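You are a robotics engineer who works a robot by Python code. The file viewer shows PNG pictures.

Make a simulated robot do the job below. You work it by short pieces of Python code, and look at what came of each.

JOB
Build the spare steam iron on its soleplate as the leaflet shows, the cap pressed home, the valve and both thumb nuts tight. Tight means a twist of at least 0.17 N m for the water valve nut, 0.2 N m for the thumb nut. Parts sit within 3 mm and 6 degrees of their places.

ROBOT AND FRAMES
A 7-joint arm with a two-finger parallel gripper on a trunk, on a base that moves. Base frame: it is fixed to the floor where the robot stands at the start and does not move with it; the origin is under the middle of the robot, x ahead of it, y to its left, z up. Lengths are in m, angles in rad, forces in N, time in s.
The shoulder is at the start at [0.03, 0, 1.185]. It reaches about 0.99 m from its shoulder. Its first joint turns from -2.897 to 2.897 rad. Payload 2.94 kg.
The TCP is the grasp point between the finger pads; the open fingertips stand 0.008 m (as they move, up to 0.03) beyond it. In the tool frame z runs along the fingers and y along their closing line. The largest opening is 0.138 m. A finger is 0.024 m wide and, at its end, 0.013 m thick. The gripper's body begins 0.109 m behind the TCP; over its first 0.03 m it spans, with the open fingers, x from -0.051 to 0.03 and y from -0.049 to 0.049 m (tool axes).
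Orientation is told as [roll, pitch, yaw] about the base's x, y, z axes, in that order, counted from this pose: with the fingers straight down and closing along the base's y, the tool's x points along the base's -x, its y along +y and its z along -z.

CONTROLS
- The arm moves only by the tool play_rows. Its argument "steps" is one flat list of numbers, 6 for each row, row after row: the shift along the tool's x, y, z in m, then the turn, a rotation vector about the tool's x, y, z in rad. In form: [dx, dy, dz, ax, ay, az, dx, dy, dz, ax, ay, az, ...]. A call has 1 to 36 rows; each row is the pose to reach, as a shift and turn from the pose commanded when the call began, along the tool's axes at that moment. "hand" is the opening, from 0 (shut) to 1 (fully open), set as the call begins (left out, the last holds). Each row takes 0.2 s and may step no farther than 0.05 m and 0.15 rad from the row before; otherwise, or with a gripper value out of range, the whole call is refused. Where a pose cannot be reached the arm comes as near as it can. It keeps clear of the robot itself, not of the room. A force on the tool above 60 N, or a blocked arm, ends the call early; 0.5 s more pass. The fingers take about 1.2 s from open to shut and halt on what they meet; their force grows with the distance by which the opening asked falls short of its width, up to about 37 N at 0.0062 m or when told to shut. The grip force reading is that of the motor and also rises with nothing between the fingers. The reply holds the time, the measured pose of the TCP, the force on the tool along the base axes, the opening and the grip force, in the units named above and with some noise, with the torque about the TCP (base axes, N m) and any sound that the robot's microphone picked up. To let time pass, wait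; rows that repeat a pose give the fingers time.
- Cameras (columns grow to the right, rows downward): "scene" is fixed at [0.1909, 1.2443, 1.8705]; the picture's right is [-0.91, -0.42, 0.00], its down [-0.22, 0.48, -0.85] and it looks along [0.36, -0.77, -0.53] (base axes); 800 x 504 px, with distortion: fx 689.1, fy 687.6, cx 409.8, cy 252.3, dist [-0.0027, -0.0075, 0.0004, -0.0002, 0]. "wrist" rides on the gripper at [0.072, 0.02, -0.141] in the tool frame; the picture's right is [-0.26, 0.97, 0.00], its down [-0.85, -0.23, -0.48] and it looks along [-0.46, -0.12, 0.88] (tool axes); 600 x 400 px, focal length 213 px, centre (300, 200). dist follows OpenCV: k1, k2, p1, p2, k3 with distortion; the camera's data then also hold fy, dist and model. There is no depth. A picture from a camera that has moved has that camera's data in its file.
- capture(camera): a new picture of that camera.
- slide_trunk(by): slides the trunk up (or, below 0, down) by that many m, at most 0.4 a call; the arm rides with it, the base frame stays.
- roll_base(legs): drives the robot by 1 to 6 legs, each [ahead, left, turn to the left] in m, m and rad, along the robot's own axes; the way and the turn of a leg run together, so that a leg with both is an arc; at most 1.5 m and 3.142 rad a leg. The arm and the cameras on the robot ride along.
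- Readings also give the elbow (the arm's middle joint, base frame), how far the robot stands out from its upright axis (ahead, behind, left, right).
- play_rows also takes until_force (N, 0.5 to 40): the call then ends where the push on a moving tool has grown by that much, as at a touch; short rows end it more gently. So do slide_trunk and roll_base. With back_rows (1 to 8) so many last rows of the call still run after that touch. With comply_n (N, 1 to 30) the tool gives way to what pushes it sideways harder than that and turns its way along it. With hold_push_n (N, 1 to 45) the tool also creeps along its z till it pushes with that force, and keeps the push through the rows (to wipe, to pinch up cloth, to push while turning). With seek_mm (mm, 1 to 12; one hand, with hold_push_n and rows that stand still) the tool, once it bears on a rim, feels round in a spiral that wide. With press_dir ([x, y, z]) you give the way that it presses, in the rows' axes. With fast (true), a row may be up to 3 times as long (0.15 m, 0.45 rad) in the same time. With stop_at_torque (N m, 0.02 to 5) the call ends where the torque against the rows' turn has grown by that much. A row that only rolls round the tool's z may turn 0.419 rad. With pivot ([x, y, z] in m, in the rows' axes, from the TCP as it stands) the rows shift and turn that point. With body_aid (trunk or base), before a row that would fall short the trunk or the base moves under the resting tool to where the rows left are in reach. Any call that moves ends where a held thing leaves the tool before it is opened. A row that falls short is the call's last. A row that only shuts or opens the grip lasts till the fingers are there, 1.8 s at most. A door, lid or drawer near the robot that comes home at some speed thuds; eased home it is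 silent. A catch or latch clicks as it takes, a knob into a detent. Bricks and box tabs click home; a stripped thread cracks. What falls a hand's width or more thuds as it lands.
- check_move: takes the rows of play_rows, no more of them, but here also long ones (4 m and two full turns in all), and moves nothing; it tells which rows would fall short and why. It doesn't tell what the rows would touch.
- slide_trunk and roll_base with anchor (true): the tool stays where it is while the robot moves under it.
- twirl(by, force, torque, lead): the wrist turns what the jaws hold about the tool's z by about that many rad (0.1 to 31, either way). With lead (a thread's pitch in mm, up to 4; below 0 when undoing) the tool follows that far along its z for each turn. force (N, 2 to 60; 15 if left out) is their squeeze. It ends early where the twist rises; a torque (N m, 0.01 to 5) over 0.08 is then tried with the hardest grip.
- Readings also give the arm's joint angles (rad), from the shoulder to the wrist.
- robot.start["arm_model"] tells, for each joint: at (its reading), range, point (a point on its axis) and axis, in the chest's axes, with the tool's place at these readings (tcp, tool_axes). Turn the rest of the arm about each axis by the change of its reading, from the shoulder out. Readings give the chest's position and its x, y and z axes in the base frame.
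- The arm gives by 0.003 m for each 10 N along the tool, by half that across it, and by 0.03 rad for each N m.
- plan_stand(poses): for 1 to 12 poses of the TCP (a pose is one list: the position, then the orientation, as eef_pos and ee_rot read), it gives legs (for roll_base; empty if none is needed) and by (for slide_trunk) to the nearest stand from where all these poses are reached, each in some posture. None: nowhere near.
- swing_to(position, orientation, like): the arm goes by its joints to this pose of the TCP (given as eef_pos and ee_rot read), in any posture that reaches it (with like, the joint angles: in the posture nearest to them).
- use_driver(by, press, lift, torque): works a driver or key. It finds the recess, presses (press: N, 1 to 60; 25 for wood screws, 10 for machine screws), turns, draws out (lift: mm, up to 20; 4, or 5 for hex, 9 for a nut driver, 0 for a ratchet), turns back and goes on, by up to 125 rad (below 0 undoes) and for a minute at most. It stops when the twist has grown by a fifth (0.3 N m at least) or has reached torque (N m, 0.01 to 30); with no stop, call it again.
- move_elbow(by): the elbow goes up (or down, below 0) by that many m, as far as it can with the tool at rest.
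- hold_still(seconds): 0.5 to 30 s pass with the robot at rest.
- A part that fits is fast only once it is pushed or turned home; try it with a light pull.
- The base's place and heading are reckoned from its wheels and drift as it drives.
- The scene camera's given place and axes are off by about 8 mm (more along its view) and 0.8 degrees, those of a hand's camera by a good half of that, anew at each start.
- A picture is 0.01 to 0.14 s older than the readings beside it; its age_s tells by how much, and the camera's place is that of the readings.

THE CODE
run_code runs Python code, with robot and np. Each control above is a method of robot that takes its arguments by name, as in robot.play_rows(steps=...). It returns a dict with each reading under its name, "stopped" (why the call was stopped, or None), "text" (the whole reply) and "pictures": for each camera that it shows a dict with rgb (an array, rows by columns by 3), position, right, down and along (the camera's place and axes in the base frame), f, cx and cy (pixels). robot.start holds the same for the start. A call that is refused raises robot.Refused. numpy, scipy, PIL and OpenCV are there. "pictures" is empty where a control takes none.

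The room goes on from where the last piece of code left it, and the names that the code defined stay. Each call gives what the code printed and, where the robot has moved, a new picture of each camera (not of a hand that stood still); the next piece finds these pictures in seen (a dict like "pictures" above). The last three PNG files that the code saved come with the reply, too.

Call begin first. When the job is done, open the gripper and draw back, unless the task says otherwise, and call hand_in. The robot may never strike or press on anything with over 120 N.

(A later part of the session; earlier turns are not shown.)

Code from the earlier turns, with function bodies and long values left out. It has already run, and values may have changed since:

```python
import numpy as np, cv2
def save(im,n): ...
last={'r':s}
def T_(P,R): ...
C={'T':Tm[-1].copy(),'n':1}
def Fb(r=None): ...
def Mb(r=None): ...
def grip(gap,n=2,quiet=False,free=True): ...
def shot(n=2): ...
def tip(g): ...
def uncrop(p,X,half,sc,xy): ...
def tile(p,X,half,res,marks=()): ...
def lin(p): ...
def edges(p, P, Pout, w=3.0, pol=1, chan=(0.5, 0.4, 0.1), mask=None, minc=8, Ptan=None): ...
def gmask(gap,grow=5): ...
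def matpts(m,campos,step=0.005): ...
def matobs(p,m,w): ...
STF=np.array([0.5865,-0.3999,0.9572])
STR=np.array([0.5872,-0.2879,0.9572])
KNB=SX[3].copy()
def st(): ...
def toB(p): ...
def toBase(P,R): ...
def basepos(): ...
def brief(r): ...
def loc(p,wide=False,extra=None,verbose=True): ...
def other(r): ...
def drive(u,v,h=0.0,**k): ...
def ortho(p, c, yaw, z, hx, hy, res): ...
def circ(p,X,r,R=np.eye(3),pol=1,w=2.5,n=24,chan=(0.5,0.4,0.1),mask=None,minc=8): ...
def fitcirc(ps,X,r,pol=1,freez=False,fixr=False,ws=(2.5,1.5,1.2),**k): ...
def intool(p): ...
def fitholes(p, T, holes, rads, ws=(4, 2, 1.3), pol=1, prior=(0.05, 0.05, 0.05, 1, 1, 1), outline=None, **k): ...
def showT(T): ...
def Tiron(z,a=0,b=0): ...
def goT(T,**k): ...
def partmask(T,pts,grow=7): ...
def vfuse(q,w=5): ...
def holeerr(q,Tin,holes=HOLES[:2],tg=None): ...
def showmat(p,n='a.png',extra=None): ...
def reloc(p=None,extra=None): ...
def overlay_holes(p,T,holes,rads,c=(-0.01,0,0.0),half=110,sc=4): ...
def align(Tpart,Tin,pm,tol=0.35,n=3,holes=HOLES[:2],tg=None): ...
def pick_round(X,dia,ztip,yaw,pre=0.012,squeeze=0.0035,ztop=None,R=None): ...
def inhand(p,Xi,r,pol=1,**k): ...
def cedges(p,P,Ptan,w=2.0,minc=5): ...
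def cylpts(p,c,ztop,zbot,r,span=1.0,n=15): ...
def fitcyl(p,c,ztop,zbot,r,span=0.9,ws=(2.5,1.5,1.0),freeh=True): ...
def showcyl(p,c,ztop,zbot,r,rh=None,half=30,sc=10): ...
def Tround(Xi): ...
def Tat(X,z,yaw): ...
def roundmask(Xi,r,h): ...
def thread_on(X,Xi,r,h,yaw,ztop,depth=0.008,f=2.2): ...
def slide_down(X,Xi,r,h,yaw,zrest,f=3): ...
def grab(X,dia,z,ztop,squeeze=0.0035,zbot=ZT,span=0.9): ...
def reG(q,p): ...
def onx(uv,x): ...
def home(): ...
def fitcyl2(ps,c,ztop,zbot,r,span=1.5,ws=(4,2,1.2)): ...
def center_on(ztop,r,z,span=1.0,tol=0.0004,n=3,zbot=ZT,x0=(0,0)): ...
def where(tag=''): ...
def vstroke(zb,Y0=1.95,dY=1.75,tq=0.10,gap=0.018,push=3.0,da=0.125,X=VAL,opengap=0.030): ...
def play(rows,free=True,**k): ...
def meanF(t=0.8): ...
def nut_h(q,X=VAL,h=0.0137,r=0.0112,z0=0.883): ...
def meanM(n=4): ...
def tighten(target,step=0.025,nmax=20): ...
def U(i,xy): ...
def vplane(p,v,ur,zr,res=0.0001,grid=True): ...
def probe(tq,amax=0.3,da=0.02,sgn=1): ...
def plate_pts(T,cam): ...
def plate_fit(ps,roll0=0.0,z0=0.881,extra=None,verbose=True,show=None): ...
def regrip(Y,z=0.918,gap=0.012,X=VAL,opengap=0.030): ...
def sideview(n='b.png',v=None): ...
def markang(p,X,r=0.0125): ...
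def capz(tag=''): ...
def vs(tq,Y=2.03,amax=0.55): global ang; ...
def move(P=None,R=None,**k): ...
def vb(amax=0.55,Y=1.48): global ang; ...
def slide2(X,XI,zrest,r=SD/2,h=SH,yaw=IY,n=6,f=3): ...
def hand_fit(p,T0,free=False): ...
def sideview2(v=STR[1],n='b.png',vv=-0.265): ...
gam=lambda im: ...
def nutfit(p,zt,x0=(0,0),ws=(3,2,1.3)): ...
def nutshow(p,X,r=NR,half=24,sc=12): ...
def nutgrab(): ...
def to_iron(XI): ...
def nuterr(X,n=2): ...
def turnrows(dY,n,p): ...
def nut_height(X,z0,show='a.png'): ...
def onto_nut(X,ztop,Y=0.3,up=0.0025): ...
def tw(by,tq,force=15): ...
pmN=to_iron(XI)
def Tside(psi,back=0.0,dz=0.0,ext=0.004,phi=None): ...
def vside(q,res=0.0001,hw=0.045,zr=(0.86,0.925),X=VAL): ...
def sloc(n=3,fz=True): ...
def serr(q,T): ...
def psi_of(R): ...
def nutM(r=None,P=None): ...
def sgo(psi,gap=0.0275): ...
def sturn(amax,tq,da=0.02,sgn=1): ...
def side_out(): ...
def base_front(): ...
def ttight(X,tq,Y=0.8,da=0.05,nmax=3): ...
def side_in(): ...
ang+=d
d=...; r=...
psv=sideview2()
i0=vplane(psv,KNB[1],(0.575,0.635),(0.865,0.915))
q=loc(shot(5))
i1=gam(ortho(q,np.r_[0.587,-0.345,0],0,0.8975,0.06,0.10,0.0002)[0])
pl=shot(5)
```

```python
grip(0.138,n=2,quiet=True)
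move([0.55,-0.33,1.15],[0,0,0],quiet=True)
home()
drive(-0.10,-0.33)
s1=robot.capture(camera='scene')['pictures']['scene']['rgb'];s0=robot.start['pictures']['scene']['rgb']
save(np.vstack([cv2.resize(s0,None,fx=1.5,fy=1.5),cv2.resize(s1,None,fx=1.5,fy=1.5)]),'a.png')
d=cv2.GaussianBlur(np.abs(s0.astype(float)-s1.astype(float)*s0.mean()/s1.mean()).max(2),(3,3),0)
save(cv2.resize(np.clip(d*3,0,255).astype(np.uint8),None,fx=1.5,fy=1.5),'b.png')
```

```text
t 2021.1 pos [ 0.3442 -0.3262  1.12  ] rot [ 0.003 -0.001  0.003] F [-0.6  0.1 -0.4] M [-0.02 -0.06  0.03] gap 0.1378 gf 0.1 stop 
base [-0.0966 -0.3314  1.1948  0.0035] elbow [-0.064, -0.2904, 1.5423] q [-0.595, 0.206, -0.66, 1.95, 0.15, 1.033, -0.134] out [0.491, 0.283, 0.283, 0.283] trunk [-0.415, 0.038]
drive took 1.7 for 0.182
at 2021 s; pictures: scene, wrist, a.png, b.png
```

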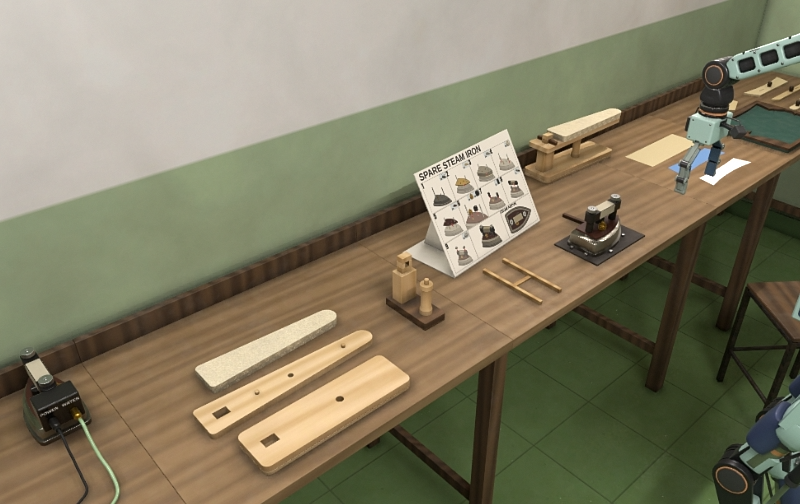

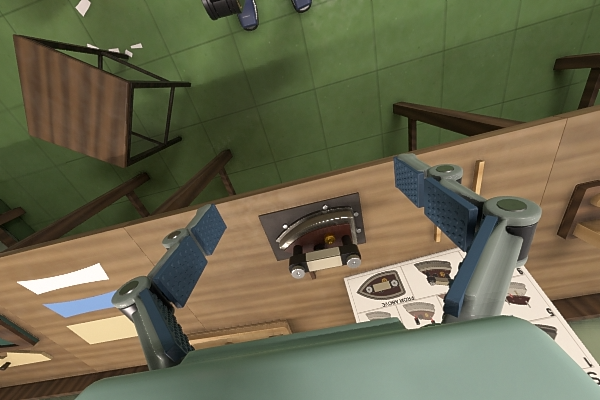

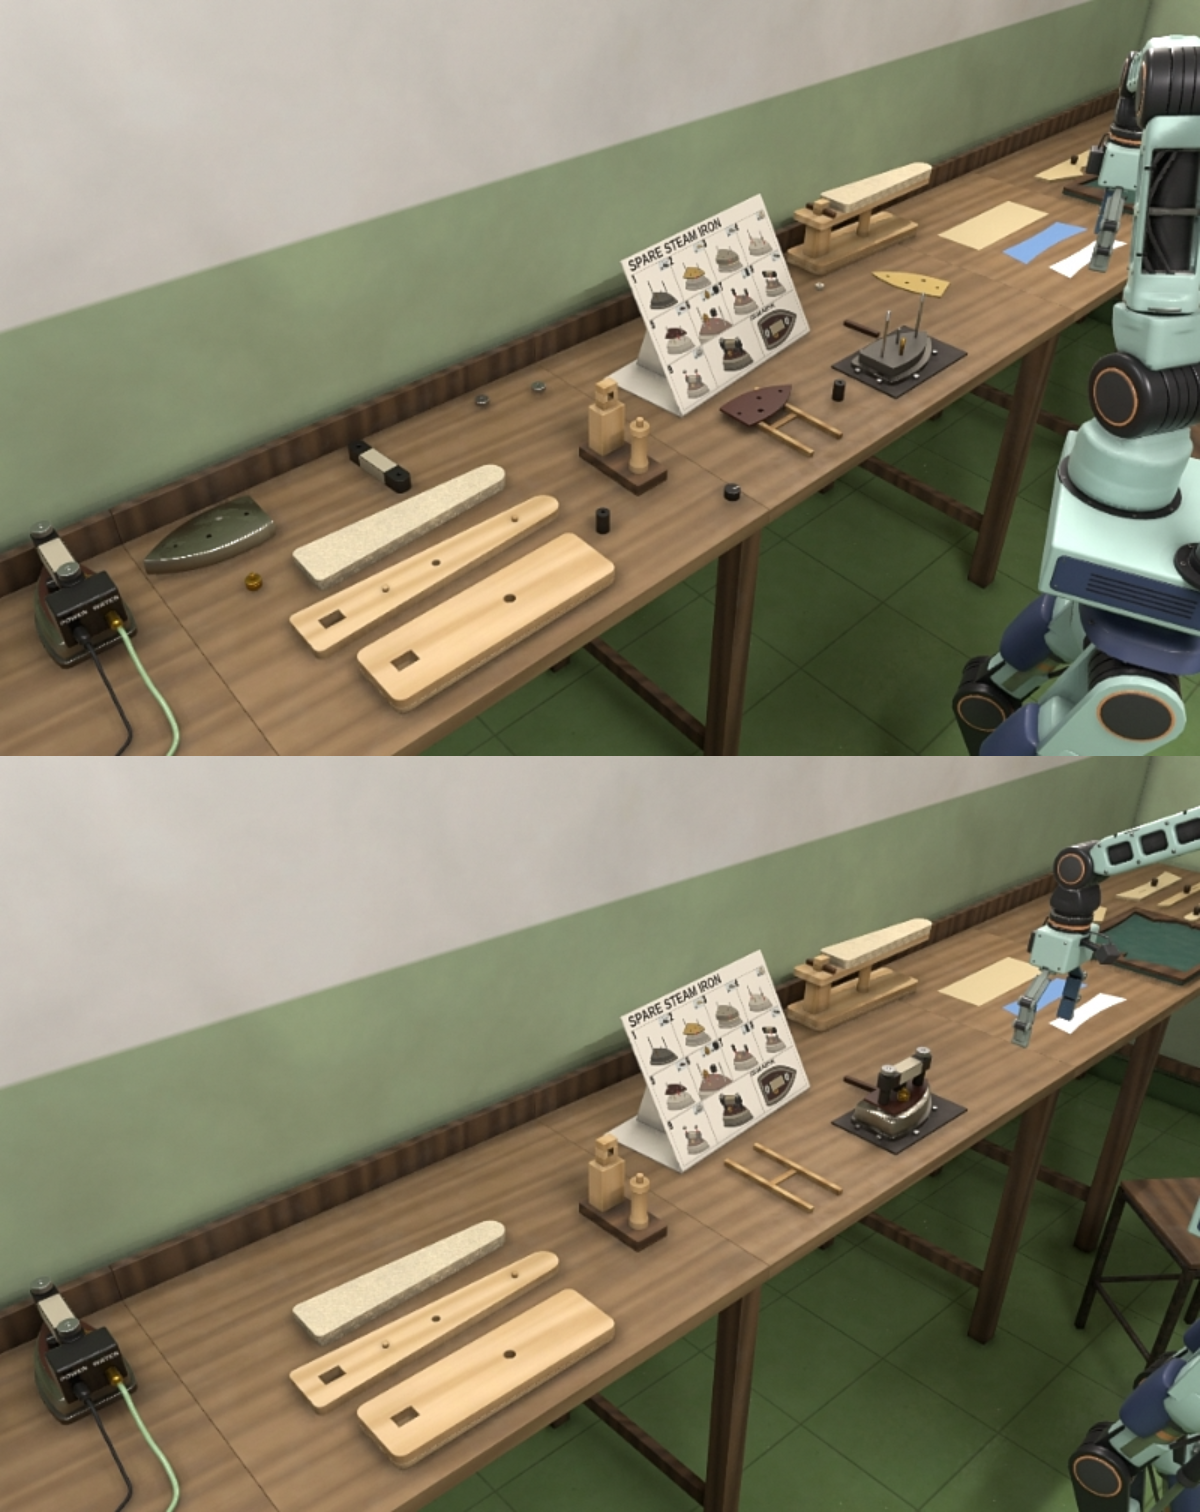

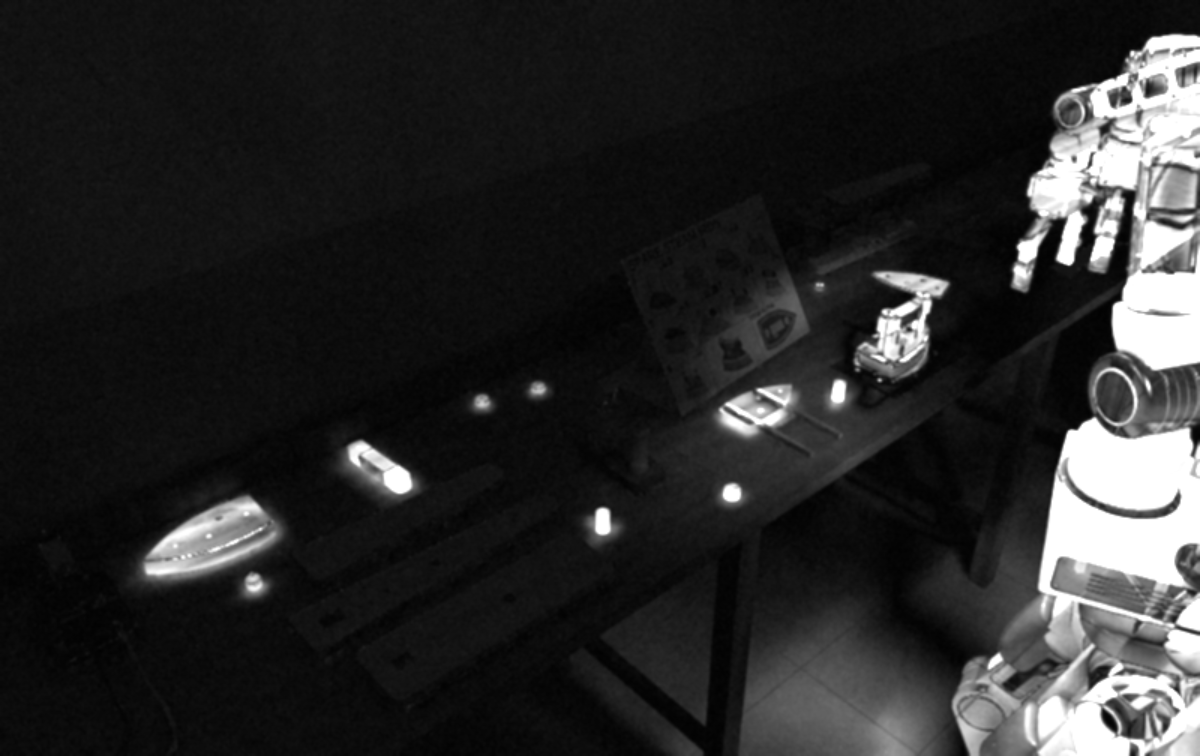

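Request:
hand_in()

```text
Handed in.
```

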